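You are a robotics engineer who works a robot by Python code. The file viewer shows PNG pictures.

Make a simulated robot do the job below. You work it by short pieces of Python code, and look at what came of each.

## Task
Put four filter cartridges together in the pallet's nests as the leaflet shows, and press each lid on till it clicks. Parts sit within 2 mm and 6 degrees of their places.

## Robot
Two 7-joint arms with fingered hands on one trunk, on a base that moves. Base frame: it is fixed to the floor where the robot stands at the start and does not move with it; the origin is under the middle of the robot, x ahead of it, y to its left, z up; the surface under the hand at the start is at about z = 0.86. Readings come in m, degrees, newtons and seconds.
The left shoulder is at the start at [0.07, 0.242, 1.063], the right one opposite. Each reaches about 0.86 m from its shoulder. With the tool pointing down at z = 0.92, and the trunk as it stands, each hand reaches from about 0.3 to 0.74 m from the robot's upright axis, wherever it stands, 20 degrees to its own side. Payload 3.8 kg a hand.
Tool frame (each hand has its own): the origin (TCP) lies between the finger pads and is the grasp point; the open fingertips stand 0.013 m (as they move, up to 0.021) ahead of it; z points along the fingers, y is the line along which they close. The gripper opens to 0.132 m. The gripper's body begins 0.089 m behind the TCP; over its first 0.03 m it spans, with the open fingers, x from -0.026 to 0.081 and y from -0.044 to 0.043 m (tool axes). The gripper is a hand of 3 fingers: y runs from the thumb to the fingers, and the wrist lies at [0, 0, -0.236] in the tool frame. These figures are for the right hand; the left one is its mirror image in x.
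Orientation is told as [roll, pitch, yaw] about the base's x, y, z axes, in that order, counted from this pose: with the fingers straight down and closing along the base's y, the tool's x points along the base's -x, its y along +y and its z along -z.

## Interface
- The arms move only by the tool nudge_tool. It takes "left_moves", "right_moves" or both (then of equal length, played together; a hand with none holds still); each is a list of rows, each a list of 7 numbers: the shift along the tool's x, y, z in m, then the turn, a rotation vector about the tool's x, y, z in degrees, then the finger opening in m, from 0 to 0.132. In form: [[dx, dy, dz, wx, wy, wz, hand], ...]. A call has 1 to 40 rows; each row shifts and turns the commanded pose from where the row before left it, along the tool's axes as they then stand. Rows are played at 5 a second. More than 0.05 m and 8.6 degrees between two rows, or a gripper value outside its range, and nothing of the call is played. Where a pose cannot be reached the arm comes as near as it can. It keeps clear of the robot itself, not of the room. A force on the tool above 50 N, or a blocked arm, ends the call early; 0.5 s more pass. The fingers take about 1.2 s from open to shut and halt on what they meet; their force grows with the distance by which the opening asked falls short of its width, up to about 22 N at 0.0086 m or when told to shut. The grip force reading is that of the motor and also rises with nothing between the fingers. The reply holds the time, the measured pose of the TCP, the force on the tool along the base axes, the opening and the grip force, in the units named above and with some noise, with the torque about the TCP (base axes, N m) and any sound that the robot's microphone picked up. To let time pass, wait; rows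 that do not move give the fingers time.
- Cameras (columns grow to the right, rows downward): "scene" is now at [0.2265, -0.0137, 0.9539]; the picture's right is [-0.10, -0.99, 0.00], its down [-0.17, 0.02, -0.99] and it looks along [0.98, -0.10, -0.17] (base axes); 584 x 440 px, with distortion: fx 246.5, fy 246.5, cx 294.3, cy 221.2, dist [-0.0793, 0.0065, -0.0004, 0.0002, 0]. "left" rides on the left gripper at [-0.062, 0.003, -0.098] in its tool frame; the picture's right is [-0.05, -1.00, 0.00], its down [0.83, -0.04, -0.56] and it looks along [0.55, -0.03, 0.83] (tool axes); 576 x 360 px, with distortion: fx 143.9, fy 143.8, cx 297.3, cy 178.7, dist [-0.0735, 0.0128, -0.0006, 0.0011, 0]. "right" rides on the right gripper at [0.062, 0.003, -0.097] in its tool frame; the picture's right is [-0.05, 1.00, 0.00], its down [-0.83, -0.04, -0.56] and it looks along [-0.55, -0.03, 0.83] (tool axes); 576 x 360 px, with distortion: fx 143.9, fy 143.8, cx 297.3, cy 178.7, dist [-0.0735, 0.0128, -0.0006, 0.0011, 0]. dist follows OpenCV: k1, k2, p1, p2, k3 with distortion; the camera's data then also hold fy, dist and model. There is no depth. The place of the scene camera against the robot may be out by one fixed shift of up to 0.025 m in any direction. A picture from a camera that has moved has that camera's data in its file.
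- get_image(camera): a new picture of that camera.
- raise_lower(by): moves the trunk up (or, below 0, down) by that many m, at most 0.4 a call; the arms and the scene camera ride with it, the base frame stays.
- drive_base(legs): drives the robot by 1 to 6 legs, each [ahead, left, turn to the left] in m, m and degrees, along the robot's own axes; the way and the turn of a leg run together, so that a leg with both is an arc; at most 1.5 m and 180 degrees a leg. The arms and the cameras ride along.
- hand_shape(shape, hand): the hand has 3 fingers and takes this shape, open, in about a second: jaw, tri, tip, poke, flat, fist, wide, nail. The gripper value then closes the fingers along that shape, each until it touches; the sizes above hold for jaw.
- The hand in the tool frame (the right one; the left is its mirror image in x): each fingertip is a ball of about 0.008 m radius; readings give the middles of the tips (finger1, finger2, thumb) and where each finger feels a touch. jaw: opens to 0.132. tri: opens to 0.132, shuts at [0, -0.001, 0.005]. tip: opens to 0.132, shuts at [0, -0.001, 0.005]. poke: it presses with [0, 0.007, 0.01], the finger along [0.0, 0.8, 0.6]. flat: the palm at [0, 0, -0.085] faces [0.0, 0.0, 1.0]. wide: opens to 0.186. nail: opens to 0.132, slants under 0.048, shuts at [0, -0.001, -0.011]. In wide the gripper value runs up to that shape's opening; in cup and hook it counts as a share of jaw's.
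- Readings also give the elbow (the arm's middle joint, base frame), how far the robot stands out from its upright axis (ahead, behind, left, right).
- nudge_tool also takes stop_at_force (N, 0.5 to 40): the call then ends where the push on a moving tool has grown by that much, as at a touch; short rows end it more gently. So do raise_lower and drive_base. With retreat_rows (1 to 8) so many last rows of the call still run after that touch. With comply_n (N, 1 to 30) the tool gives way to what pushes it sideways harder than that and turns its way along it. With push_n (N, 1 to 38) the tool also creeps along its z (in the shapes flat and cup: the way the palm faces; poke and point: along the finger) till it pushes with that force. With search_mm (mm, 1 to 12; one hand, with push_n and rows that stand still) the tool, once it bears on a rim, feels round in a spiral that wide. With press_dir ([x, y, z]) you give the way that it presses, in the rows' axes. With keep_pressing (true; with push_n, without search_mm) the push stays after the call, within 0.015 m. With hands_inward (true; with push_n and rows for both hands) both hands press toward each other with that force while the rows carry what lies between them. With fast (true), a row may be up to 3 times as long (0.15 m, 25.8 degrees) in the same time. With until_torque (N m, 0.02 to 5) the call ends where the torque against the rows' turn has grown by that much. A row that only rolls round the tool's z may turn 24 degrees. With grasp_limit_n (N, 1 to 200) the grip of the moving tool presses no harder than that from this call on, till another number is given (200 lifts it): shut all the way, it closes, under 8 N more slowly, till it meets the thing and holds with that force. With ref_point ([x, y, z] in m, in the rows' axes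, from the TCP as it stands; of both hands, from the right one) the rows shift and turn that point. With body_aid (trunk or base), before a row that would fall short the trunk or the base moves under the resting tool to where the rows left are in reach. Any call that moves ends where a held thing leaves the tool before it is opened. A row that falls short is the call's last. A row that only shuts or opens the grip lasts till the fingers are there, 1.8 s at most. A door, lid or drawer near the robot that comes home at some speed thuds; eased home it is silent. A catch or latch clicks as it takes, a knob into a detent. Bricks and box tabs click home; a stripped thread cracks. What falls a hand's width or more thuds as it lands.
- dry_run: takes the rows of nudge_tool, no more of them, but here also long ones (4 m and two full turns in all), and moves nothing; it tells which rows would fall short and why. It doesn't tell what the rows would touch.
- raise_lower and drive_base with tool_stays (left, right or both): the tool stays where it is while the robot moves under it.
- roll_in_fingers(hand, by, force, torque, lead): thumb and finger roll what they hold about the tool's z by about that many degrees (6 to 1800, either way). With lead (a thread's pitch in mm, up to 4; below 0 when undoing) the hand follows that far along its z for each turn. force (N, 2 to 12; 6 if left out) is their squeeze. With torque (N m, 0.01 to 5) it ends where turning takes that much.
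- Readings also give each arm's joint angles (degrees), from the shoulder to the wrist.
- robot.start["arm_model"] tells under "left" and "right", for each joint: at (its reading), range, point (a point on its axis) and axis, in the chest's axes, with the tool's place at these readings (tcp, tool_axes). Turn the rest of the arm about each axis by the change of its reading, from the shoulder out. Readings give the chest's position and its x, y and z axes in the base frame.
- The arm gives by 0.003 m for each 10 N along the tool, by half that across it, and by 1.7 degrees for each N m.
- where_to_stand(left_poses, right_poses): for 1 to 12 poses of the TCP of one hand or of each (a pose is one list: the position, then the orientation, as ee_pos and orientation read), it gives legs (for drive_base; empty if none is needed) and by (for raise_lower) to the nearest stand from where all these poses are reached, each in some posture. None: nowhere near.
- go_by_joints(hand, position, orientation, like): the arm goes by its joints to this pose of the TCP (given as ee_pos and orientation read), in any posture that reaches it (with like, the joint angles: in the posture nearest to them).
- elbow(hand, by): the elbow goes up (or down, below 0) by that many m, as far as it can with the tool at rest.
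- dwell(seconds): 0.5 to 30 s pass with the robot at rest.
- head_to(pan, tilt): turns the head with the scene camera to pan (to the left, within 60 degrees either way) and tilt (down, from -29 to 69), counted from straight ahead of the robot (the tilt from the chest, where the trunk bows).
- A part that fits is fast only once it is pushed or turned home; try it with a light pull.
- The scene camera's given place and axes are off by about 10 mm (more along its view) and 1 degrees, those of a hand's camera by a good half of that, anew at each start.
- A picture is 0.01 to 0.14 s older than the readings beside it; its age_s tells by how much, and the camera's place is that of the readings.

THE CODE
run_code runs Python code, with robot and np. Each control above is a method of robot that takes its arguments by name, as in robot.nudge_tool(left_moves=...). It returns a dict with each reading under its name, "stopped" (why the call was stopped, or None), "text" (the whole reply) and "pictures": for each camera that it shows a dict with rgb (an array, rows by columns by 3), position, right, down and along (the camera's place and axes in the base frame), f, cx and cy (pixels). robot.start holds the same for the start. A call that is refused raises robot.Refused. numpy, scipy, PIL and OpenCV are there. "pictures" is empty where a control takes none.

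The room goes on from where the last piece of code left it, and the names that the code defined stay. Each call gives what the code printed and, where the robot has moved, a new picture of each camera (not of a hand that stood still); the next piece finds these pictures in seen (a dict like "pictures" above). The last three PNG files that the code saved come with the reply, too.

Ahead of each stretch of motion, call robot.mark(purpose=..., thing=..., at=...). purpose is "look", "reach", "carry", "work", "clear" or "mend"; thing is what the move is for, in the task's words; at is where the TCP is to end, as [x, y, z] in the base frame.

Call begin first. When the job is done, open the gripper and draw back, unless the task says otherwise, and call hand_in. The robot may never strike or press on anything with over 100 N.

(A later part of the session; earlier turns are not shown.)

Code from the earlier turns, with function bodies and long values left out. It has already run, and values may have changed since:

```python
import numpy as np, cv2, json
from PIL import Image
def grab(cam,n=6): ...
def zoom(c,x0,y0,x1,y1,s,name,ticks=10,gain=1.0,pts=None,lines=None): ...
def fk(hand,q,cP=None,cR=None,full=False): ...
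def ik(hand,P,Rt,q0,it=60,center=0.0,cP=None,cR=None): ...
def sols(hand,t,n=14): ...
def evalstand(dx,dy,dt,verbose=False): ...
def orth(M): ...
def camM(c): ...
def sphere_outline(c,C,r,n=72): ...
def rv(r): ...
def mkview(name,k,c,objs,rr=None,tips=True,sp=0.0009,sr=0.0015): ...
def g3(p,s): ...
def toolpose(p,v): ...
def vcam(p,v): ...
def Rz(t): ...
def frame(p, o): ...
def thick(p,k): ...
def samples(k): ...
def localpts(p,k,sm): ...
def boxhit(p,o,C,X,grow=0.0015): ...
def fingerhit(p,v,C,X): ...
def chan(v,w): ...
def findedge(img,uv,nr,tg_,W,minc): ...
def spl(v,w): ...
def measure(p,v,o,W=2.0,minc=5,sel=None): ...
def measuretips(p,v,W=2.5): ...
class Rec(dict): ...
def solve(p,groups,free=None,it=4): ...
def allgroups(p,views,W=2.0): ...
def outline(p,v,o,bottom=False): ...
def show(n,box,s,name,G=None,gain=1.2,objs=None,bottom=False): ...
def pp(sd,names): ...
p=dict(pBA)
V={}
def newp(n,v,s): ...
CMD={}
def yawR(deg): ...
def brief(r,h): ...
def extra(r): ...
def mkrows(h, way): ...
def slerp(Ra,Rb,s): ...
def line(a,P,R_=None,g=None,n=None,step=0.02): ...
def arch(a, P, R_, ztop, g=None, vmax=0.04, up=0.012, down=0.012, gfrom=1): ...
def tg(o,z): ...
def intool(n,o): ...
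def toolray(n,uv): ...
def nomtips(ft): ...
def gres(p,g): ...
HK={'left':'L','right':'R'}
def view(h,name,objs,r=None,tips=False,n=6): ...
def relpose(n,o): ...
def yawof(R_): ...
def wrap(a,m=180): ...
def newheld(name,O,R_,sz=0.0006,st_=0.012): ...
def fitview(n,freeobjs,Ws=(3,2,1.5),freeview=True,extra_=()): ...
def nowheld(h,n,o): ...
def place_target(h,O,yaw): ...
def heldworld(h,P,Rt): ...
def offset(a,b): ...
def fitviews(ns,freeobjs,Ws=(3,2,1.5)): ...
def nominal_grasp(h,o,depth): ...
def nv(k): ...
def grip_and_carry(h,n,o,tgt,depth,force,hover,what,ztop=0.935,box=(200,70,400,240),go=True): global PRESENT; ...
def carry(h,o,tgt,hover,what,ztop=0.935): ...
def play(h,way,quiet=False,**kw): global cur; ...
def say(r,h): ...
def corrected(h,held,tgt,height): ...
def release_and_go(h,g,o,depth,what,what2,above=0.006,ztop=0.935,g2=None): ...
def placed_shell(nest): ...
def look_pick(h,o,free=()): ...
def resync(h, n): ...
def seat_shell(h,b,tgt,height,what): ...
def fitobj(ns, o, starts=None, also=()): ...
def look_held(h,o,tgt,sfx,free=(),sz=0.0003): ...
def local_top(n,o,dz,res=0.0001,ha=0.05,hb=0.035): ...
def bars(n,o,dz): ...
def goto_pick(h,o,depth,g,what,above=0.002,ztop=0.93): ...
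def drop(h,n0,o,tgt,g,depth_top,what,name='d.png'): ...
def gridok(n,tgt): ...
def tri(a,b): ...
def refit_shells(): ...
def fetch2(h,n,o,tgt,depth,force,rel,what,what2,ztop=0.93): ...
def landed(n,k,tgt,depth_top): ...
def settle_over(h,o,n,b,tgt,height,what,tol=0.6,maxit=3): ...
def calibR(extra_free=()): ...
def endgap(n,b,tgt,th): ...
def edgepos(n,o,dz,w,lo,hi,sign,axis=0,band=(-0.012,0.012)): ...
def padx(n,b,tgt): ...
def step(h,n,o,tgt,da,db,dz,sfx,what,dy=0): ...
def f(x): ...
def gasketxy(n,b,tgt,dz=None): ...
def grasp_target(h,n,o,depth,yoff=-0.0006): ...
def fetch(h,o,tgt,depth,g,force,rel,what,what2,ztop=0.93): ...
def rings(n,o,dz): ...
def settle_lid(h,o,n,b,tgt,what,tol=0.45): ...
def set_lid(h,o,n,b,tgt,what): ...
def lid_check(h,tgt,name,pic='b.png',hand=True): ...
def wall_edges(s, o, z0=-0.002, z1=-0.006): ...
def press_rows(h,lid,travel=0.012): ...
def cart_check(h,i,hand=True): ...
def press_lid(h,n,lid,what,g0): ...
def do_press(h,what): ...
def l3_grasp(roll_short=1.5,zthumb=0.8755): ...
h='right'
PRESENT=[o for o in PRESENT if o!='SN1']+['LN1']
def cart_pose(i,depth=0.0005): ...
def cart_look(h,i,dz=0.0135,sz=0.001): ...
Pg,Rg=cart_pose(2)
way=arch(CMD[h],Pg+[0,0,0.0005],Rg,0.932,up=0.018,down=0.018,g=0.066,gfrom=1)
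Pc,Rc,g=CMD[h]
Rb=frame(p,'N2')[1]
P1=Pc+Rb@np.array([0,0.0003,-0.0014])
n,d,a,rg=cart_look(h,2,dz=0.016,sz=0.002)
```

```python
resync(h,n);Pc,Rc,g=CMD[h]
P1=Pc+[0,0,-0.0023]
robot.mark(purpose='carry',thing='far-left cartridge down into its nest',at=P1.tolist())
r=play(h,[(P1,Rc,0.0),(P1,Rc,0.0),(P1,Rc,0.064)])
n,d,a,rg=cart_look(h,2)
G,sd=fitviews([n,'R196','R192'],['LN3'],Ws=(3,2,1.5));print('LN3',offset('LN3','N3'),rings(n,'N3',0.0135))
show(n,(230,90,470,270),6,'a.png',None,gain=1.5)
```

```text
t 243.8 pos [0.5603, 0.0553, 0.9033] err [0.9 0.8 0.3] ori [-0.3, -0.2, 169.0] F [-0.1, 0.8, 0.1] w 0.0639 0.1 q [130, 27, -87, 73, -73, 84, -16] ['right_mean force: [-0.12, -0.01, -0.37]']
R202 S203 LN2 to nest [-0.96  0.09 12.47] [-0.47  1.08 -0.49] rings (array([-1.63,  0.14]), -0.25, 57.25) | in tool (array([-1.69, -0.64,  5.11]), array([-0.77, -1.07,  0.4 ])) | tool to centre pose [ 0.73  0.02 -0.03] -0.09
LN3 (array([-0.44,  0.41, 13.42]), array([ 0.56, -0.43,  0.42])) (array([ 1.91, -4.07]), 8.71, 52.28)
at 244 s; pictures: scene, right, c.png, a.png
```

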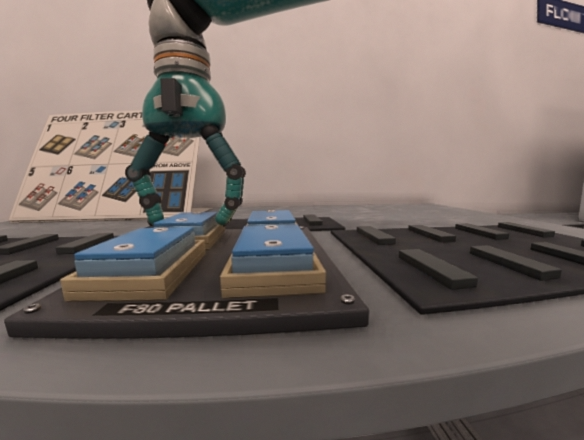

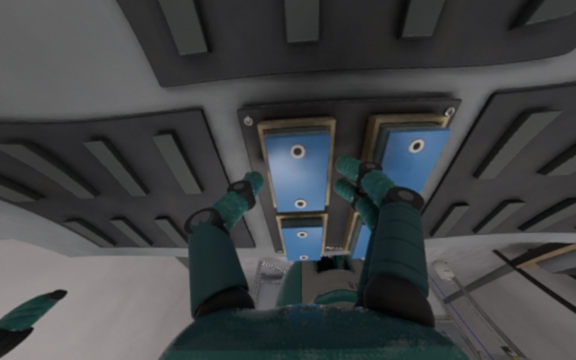

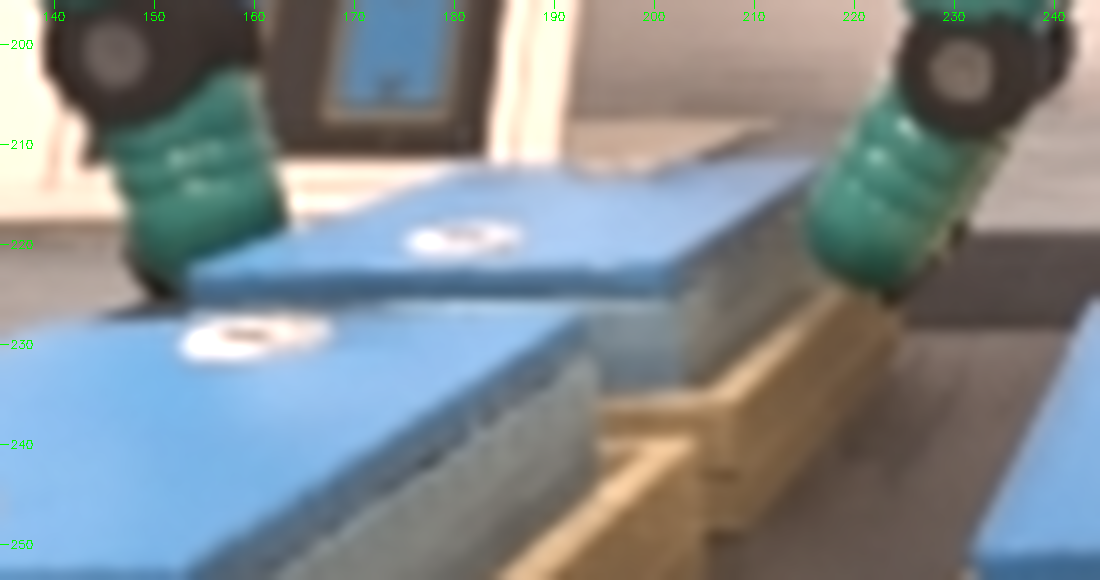

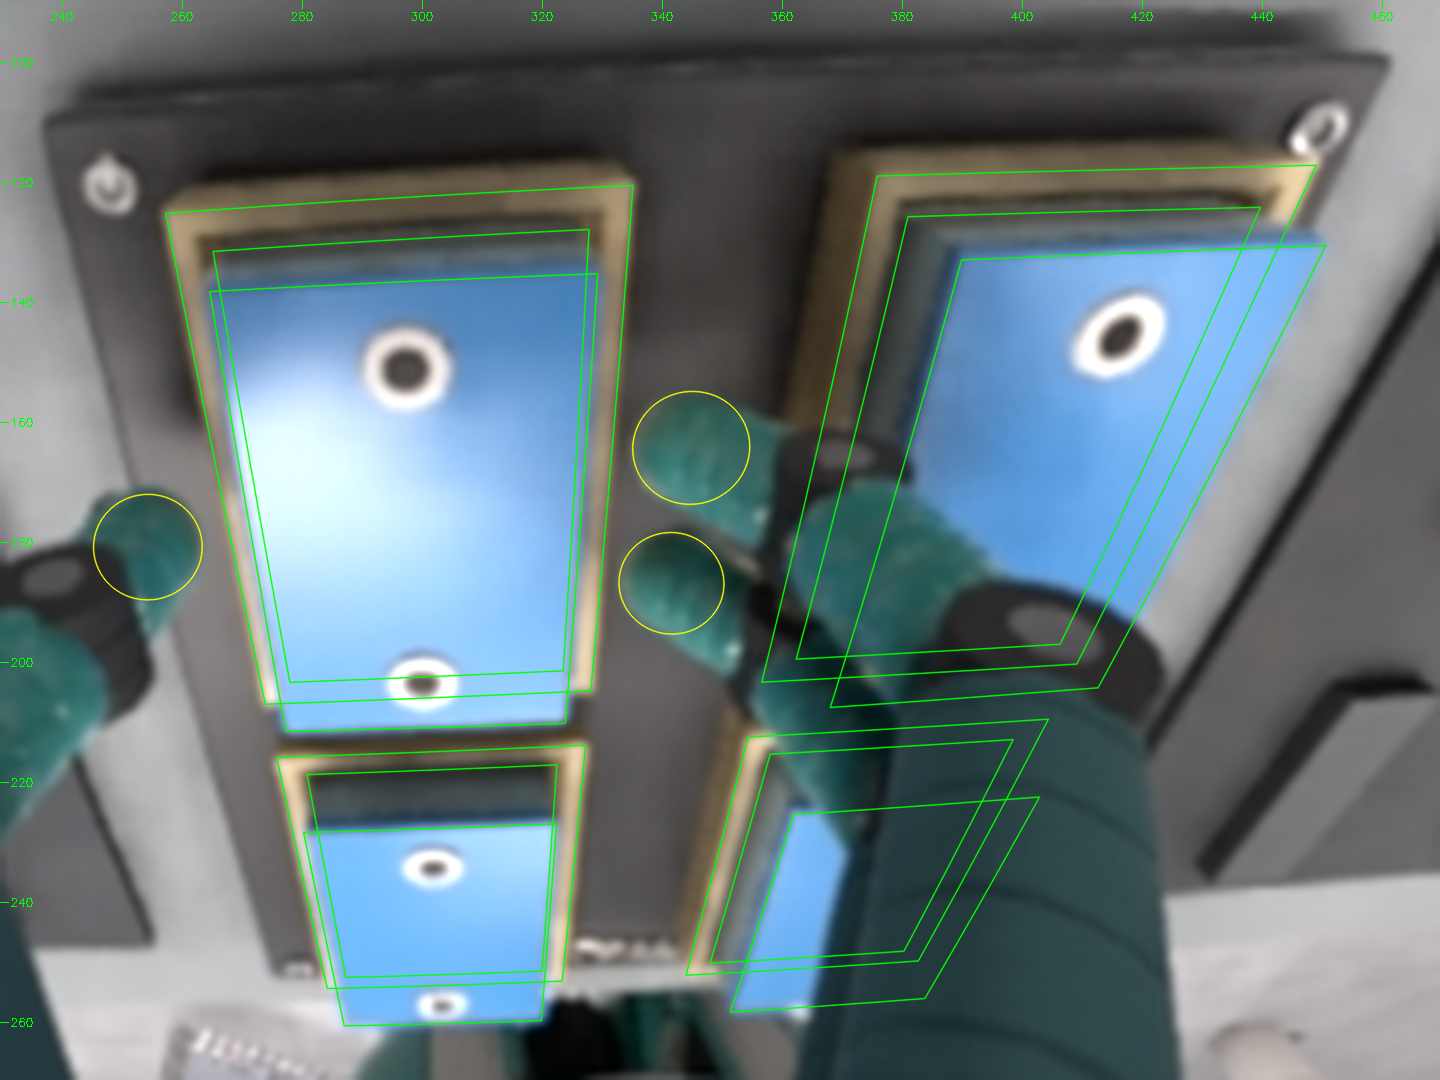

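```python
for nm in ['R198','R202']:
    O,Rb=frame(p,'N2');newheld('LN2',O+[0,0,0.0135],Rb,sz=0.0001,st_=0.001)
    G,sd=fitviews([nm],['LN2'],Ws=(2,1.5));d,a=offset('LN2','N2');print(nm,d,a,rings(nm,'N2',0.0135))
A=zoom(V['R198']['c'],250,110,345,225,7,None,gain=1.6);B=zoom(V['R202']['c'],250,110,345,225,7,None,gain=1.6)
Image.fromarray(np.hstack([A,B])).save('a.png')
s0='S199';s1='S203'
A=zoom(V[s0]['c'],145,203,230,250,14,None,gain=1.5);B=zoom(V[s1]['c'],145,205,230,252,14,None,gain=1.5)
Image.fromarray(np.vstack([A,B])).save('b.png')
```

```text
R198 [ 0.24  1.54 13.35] [ 0.   -0.   -0.69] (array([-0.01,  1.49]), -0.18, 56.52)
R202 [-0.83 -0.09 13.3 ] [ 0.    0.01 -0.21] (array([-1.09,  0.09]), -0.26, 56.66)
at 244 s; pictures: a.png, b.png
```

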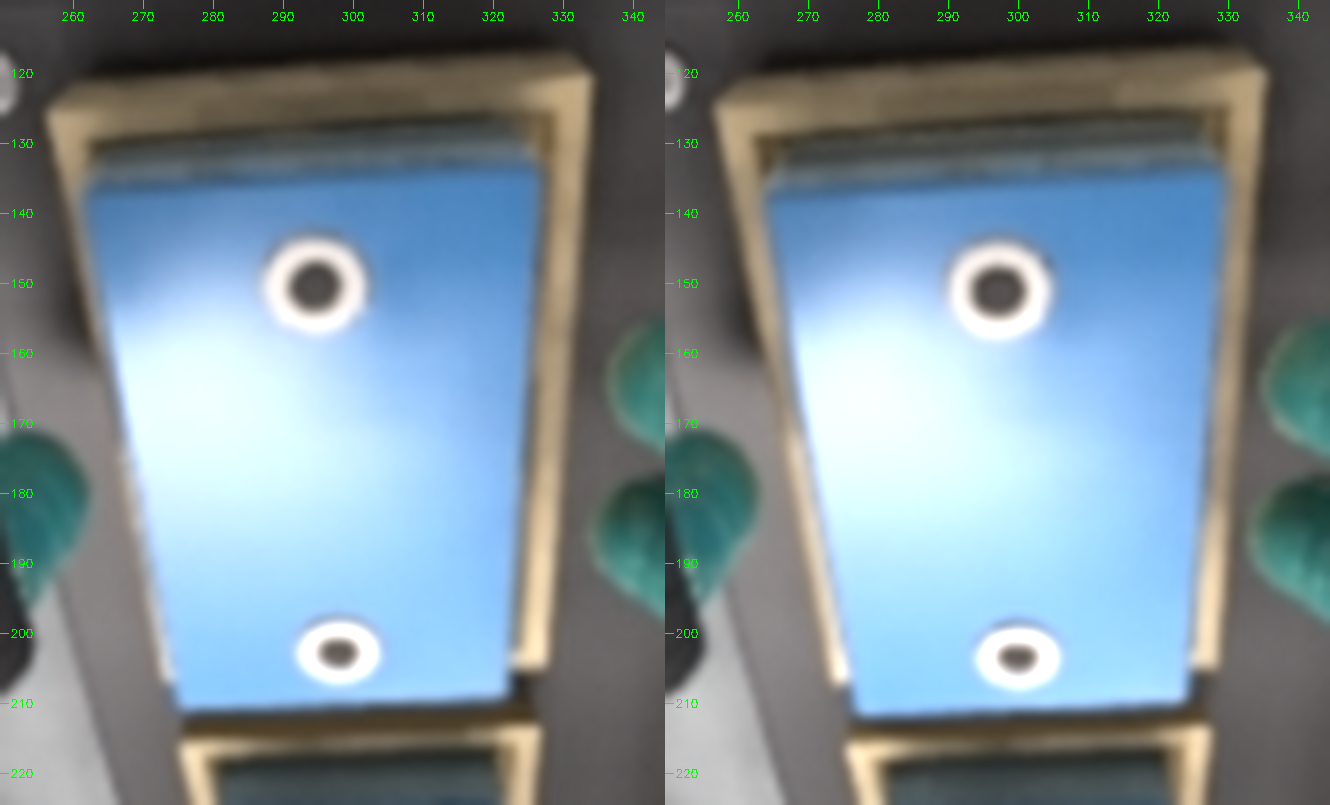

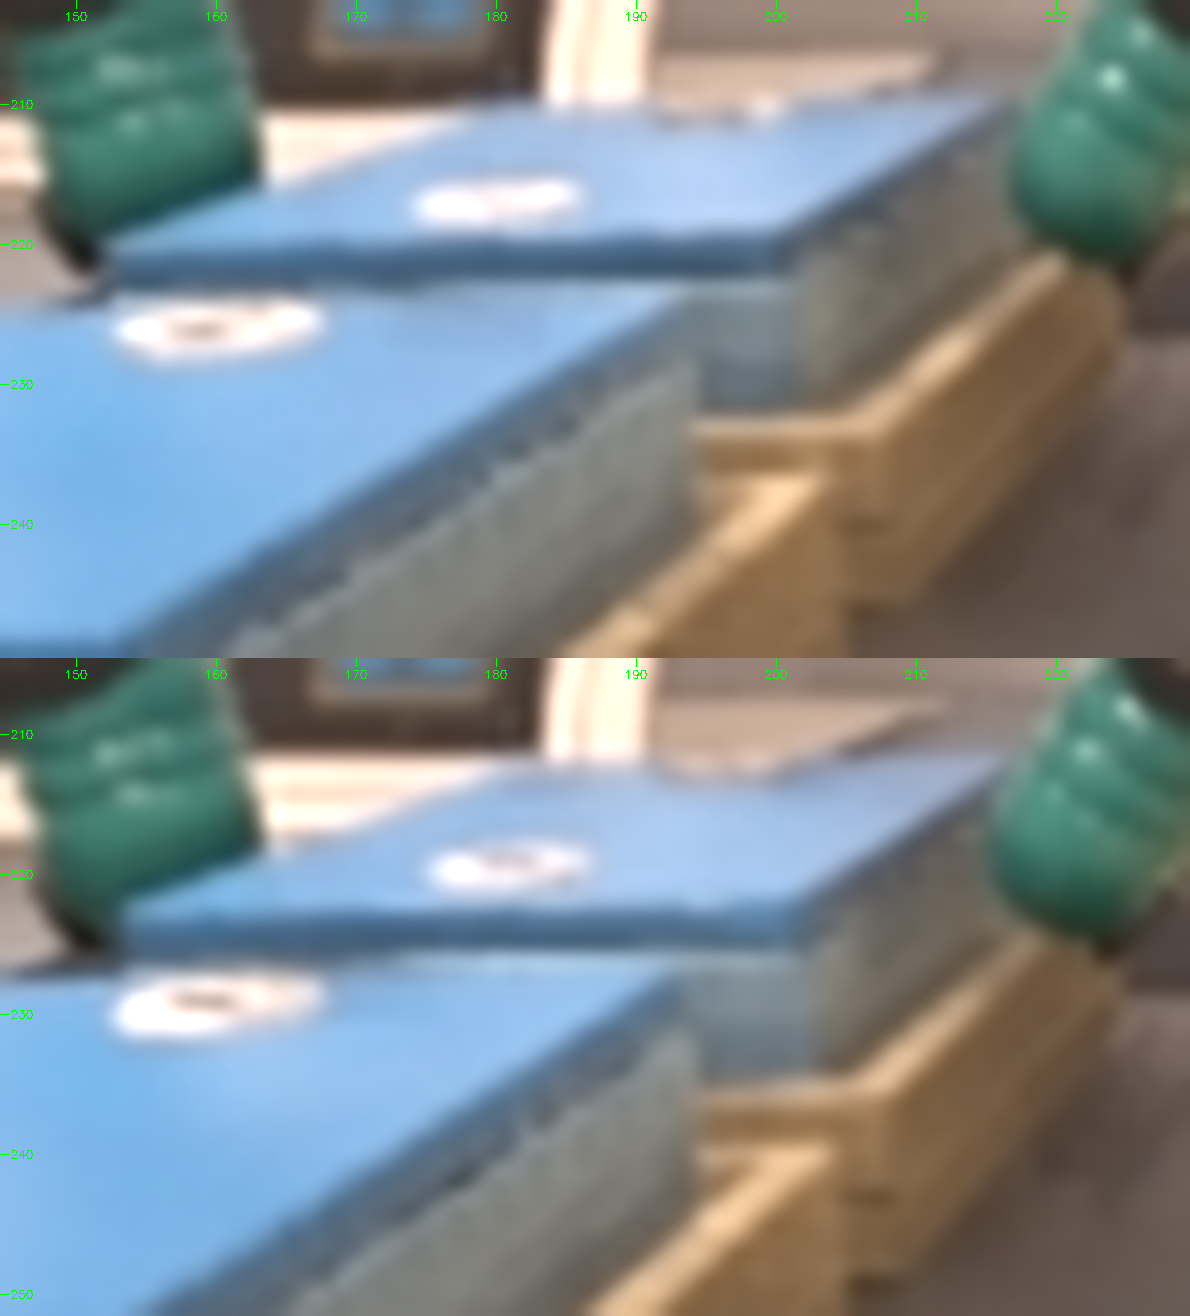

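```python
resync(h,n);Pg,Rg=cart_pose(3)
robot.mark(purpose='reach',thing='far-right cartridge, to try its lid',at=Pg.tolist())
way=arch(CMD[h],Pg+[0,0,0.0003],Rg,0.930,up=0.018,down=0.018,g=0.064,gfrom=1);way.append(way[-1])
for w_ in way: print(w_[0].round(4),w_[2])
r=play(h,way);n,d,a,rg=cart_look(h,3,sz=0.0003)
```

```text
[0.5592 0.0546 0.9113] 0.064
[0.5592 0.0545 0.9232] 0.064
[0.5562 0.0395 0.93  ] 0.064
[0.5507 0.0114 0.93  ] 0.064
[ 0.544  -0.0222  0.93  ] 0.064
[ 0.5406 -0.0396  0.9236] 0.064
[ 0.5406 -0.0397  0.9113] 0.064
[ 0.5406 -0.0397  0.9039] 0.064
[ 0.5406 -0.0397  0.9039] 0.064
t 245.7 pos [0.5416, -0.0383, 0.9023] err [ 1.   1.4 -1.6] ori [-0.3, -0.2, 169.0] F [0.3, -0.4, 0.1] w 0.064 0.0 q [127, 43, -87, 90, -75, 83, -17] []
R204 S205 LN3 to nest [-0.74  0.5  13.09] [-0.13  0.09  0.37] rings (array([-1.18,  0.63]), 0.65, 56.83) | in tool (array([-1.05, -1.09,  3.86]), array([-0.1 , -0.05, -0.46])) | tool to centre pose [ 0.31  0.01 -0.65] -0.1
at 246 s; pictures: scene, right, c.png
```

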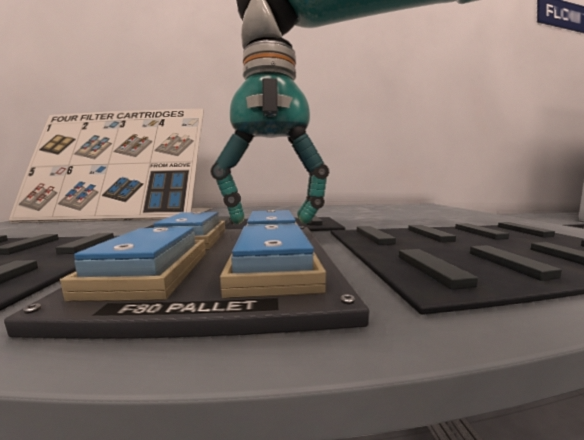

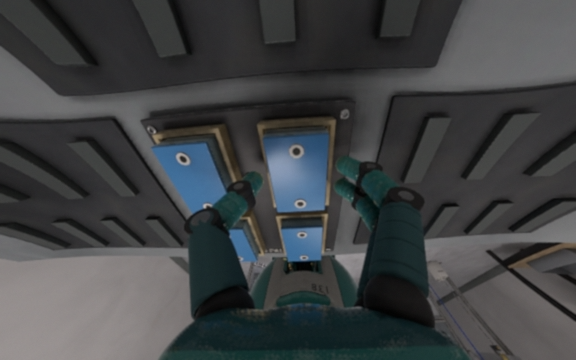

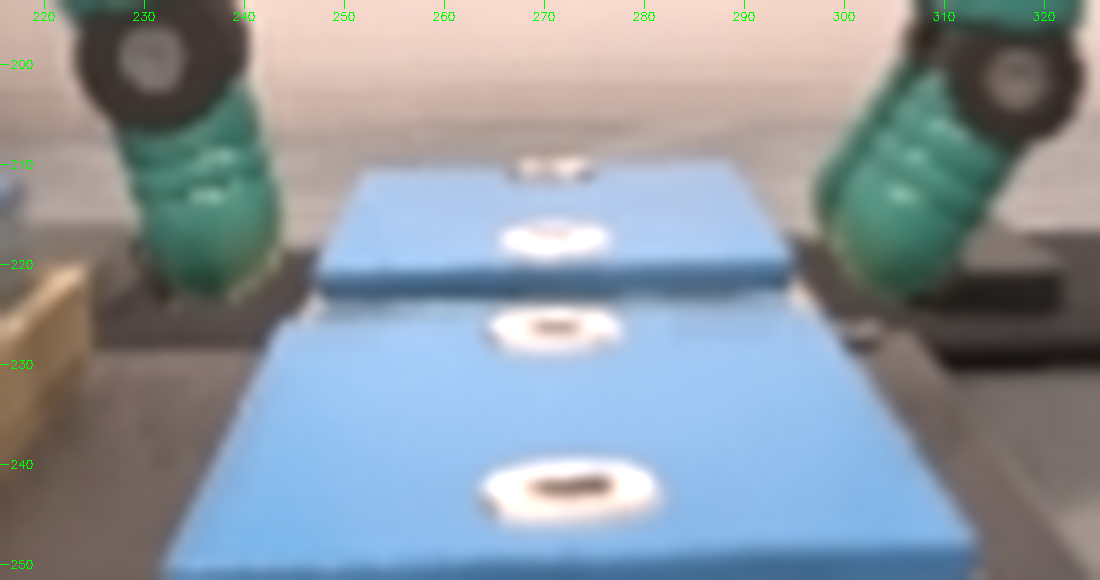

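```python
resync(h,n);Pc,Rc,g=CMD[h];Rb=frame(p,'N3')[1]
P1=Pc.copy();P2=P1+Rb@np.array([0.0003,0,0.003])
robot.mark(purpose='work',thing='light pull on the far-right lid',at=P2.tolist())
r=play(h,[(P1,Rc,0.0),((P1+P2)/2,Rc,0.0),(P2,Rc,0.0),(P2,Rc,0.0)],grasp_limit_n=3)
n,d,a,rg=cart_look(h,3,dz=0.016,sz=0.002)
```

```text
t 247.5 pos [0.5411, -0.0383, 0.9065] err [-0.1  1.5  0.5] ori [-0.3, -0.2, 169.0] F [-0.3, -0.8, -0.4] w 0.0466 2.9 q [127, 43, -87, 89, -75, 84, -17] ['right_touch: [[0.0111, 0.0249, 0.0067], [-0.0117, 0.0253, 0.0046], [0.0005, -0.025, 0.0038]]']
R206 S207 LN3 to nest [ 0.39 -0.31 16.42] [0.51 0.77 0.34] rings (array([-0.07, -0.2 ]), 0.45, 57.37) | in tool (array([-1.05, -0.28,  3.71]), array([ 0.41, -0.76, -0.47])) | tool to centre pose [1.44 0.   2.53] -0.13
at 248 s; pictures: scene, right, c.png
```

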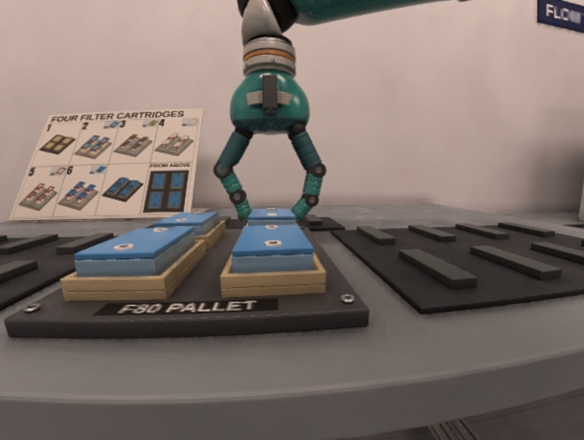

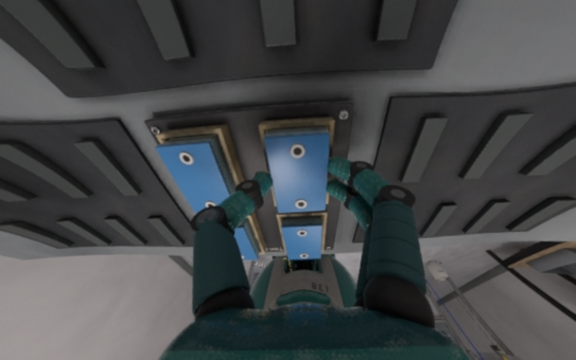

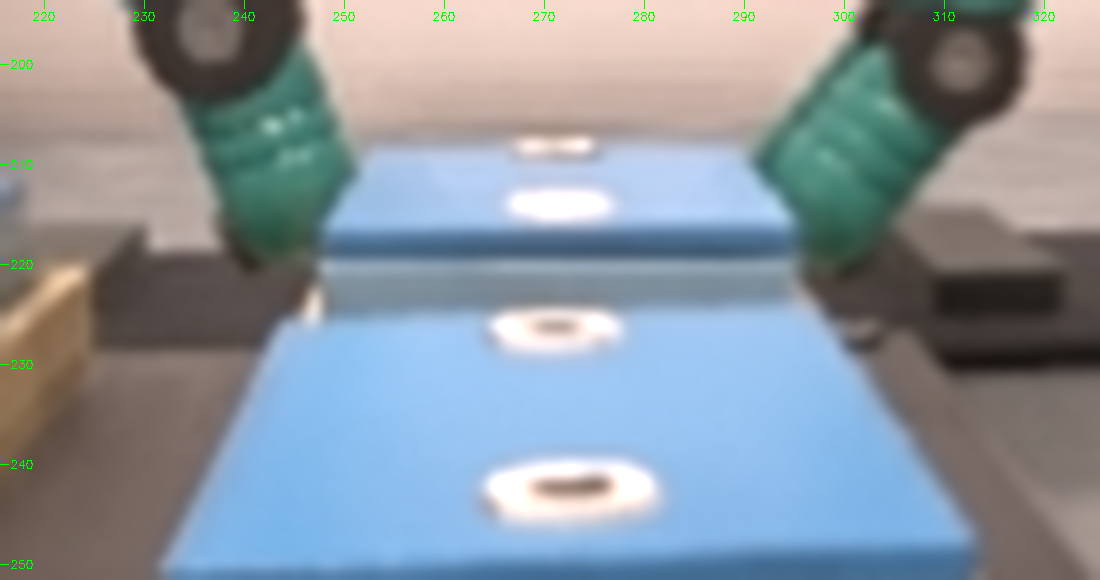

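```python
resync(h,n);Pc,Rc,g=CMD[h]
P1=Pc+[0,0,-0.0029]
robot.mark(purpose='carry',thing='far-right cartridge down into its nest',at=P1.tolist())
r=play(h,[(P1,Rc,0.0),(P1,Rc,0.0),(P1,Rc,0.064)])
n,d,a,rg=cart_look(h,3,sz=0.0003)
O,Rb=frame(p,'N2');newheld('LN2',O+[0,0,0.0135],Rb,sz=0.0005,st_=0.005)
G,sd=fitviews([n,'R204','R202'],['LN2'],Ws=(3,2,1.5));print('LN2',offset('LN2','N2'))
```

```text
t 249.0 pos [0.5414, -0.0367, 0.9033] err [-0.6  3.3  0. ] ori [-0.3, -0.2, 169.0] F [-0.6, 0.3, 0.0] w 0.0636 0.1 q [127, 43, -87, 90, -75, 83, -17] ['right_mean force: [0.16, 0.12, -0.24]']
R208 S209 LN3 to nest [ 0.21 -0.02 13.12] [-0.1   0.01  0.33] rings (array([-0.13,  0.1 ]), 0.57, 56.79) | in tool (array([-1.12, -0.43,  4.24]), array([-0.09,  0.  , -0.43])) | tool to centre pose [ 1.33  0.15 -0.25] -0.1
LN2 (array([-0.5 ,  0.35, 13.48]), array([-0.17, -0.01, -0.32]))
at 249 s; pictures: scene, right, c.png
```

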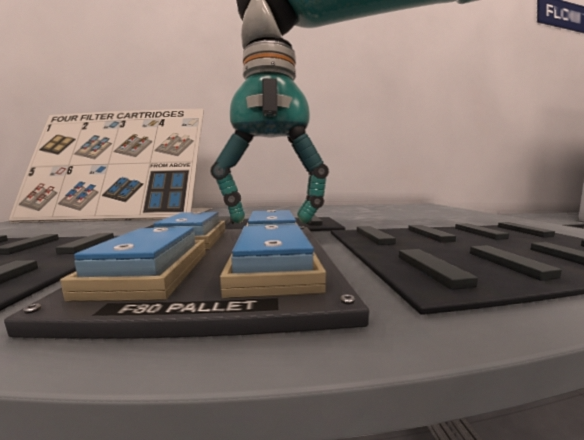

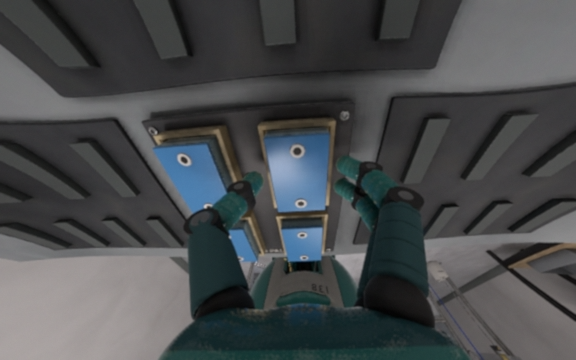

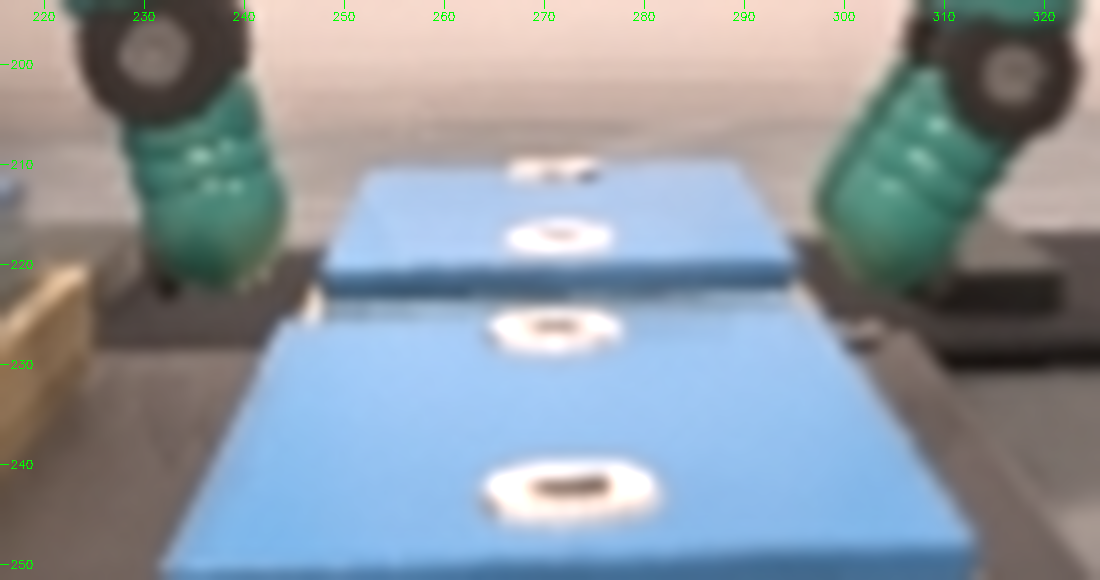

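```python
resync(h,n);Pc,Rc,g=CMD[h];Pe=np.array([0.47,-0.21,1.0])
robot.mark(purpose='clear',thing='finished cartridges in the pallet',at=Pe.tolist())
pts=[Pc+[0,0,0.008],Pc+[0,0,0.024],Pc+[-0.003,-0.007,0.046],Pc+[-0.012,-0.03,0.066],Pc+[-0.026,-0.064,0.08],Pc+[-0.042,-0.102,0.089],Pc+[-0.057,-0.138,0.094],Pc+[-0.067,-0.161,0.096],Pe]
gs=[g,g]+[0.09]*7
way=[(q,Rc,gg) for q,gg in zip(pts,gs)];way.append(way[-1])
r=play(h,way,grasp_limit_n=200)
n=nv(HK[h]);view(h,n,PRESENT);s=nv('S');mkview(s,'S',grab('scene',8),PRESENT)
for i in range(4): print(i,'stored',offset(f'LN{i}',f'N{i}'))
G,sd=fitviews([n,s],[],Ws=(3,2,1.5))
A=zoom(V[s]['c'],40,190,340,310,5,None,gain=1.5,ticks=0);B=show(s,(40,190,340,310),5,None,None,objs=[f'LN{i}' for i in range(4)],gain=1.5)
Image.fromarray(np.vstack([A,B])).save('a.png')
zoom(V[n]['c'],80,40,300,220,6,'b.png',gain=1.5,ticks=0)
zoom(V[s]['c'],0,100,215,225,7,'c.png',gain=1.1,ticks=0)
```

```text
t 251.4 pos [0.4688, -0.208, 0.9972] err [-1.2  2.  -2.8] ori [-0.3, -0.1, 169.0] F [-0.2, 0.0, 0.3] w 0.0873 0.1 q [131, 75, -82, 108, -68, 93, -28] []
0 stored (array([ 0.12,  0.77, 13.67]), array([-0.19, -0.09,  0.  ]))
1 stored (array([-0.44,  0.32, 13.61]), array([-0.01, -0.29,  0.72]))
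2 stored (array([-0.5 ,  0.35, 13.48]), array([-0.17, -0.01, -0.32]))
3 stored (array([ 0.21, -0.02, 13.12]), array([-0.1 ,  0.01,  0.33]))
at 251 s; pictures: scene, right, a.png, b.png, c.png
```

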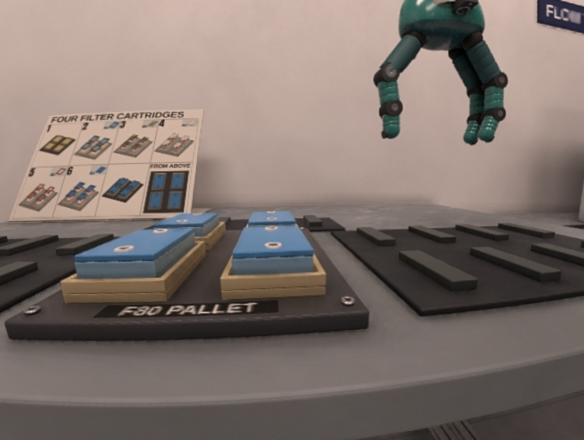

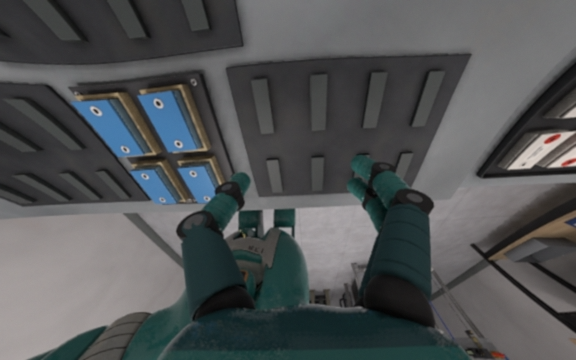

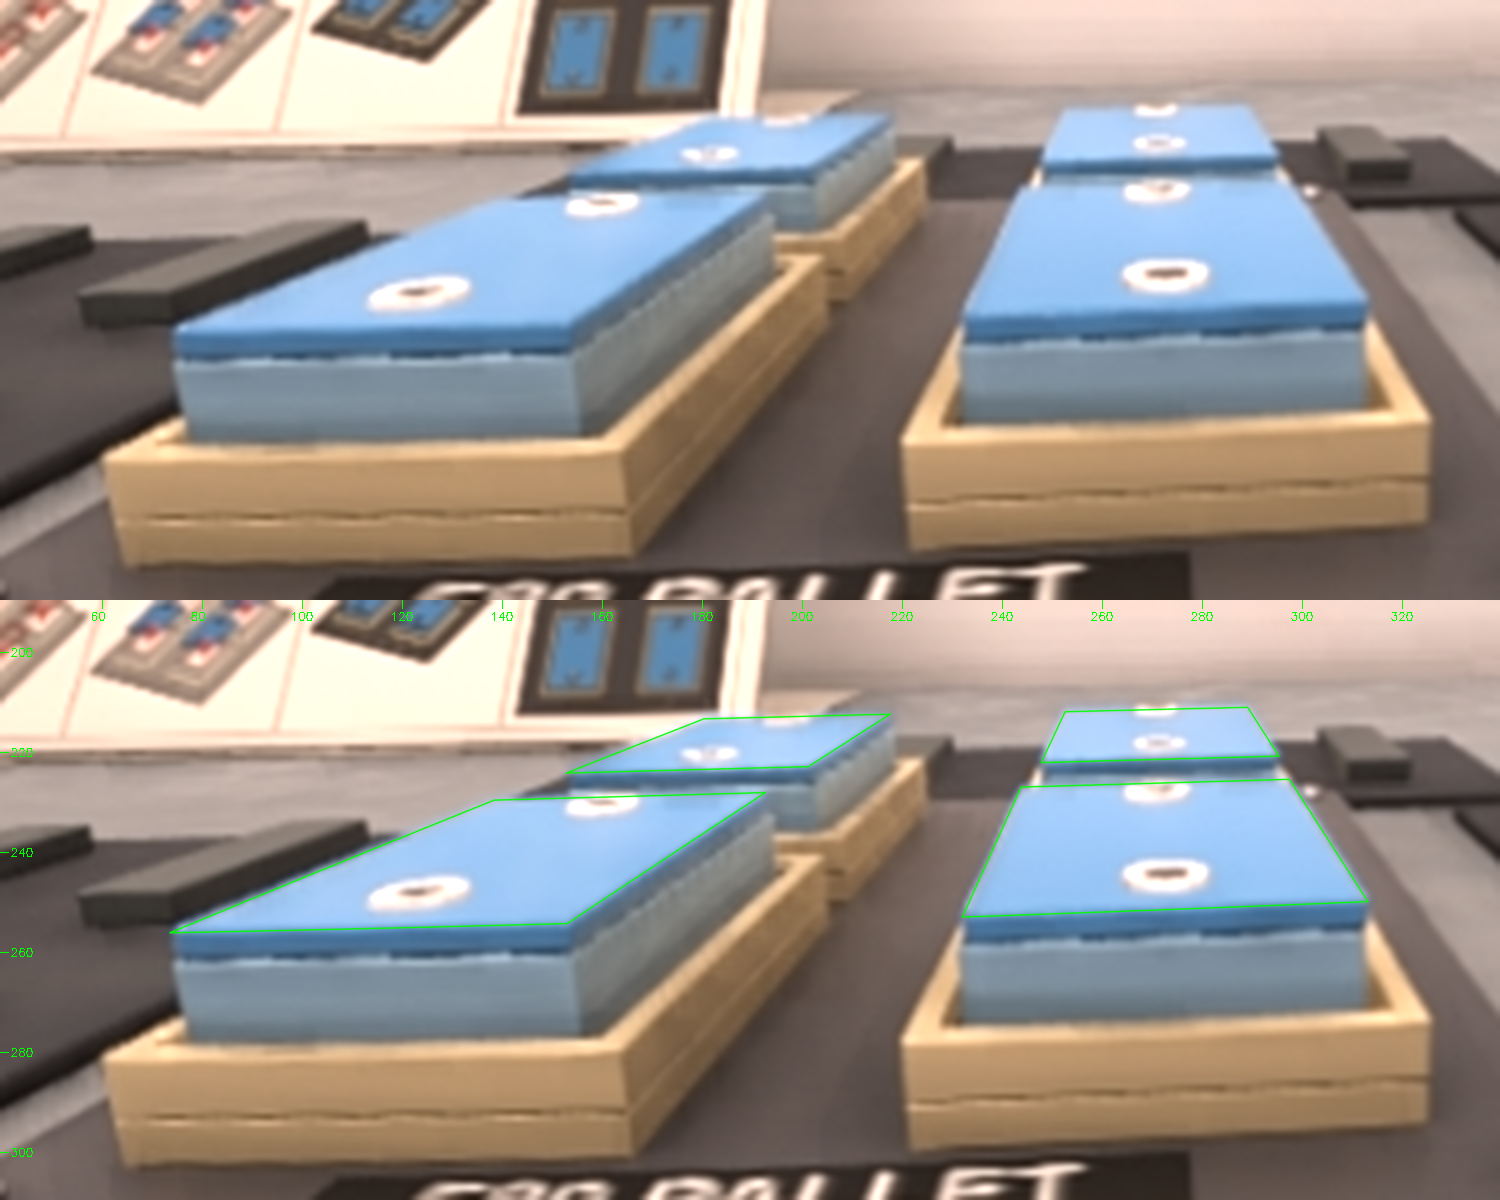

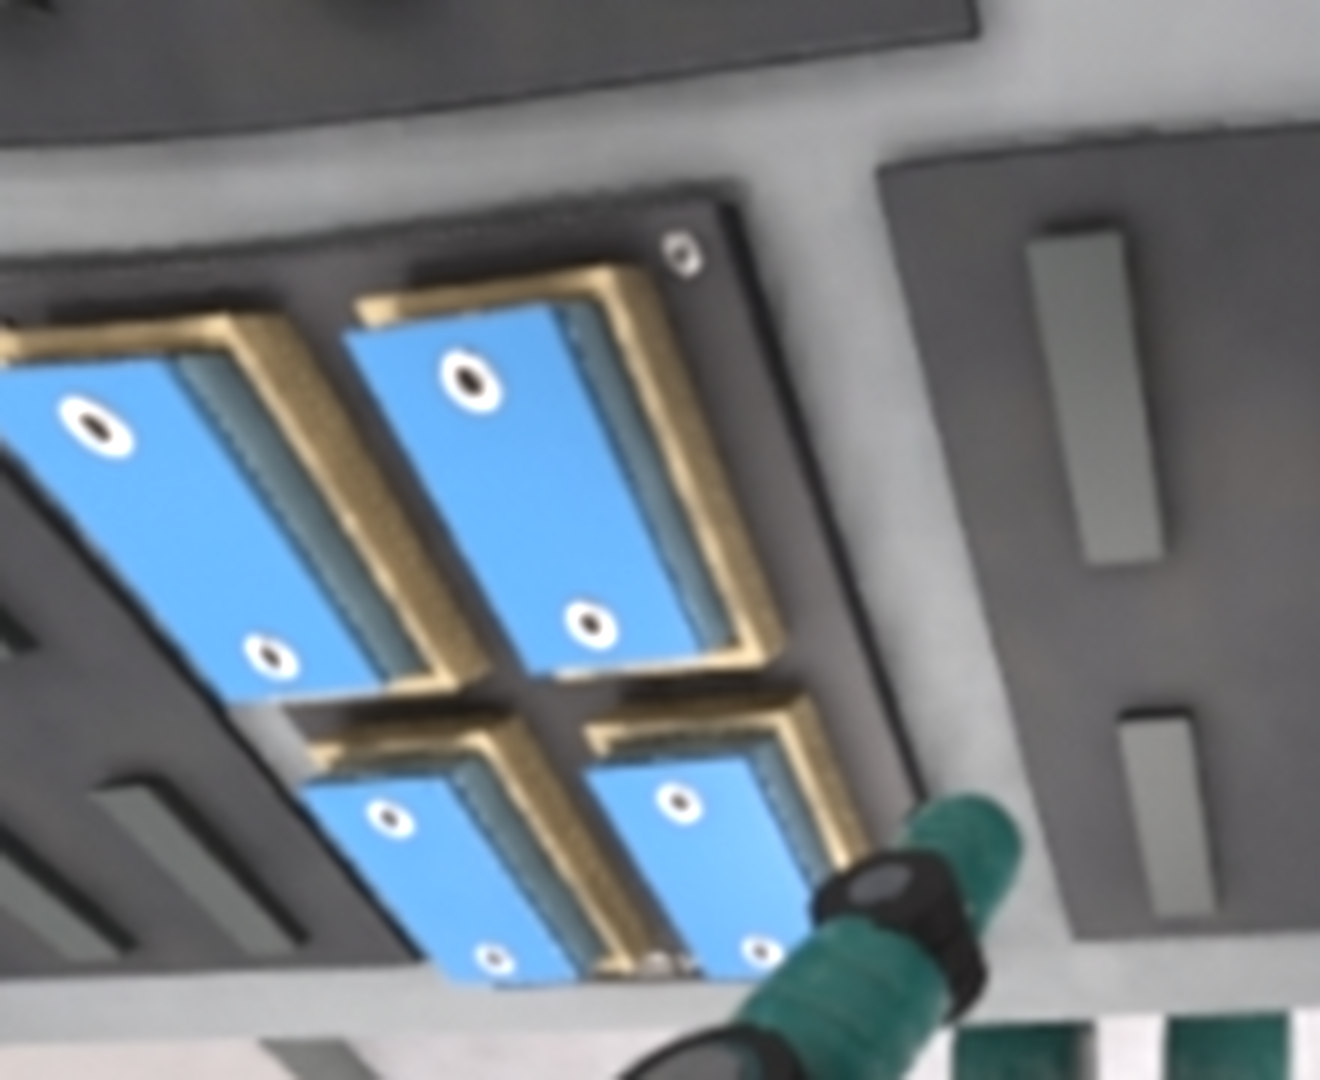

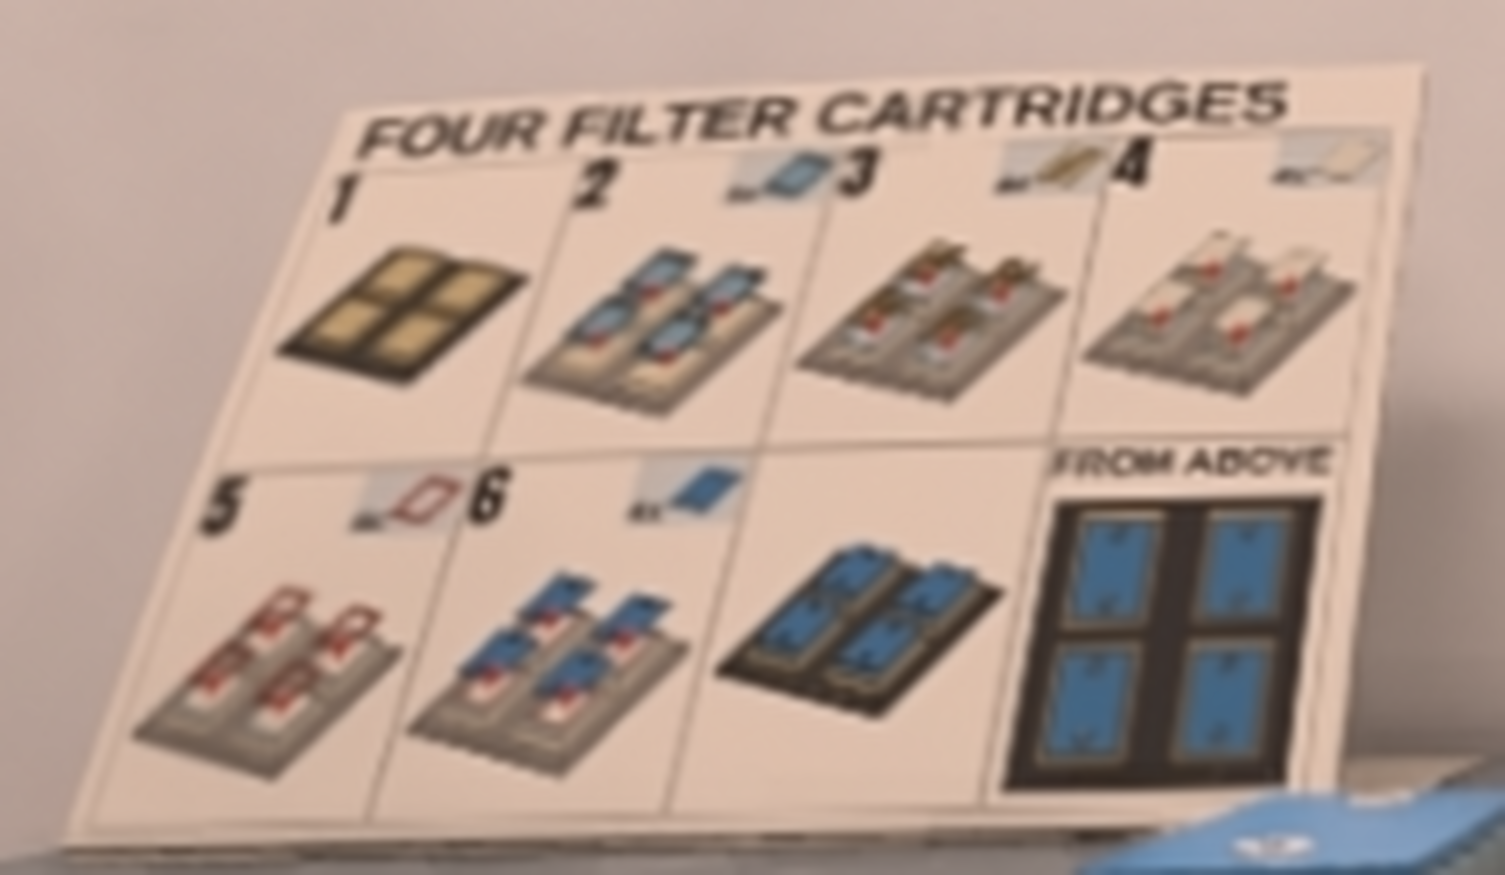

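Request:
hand_in()

```text
Handed in.
```

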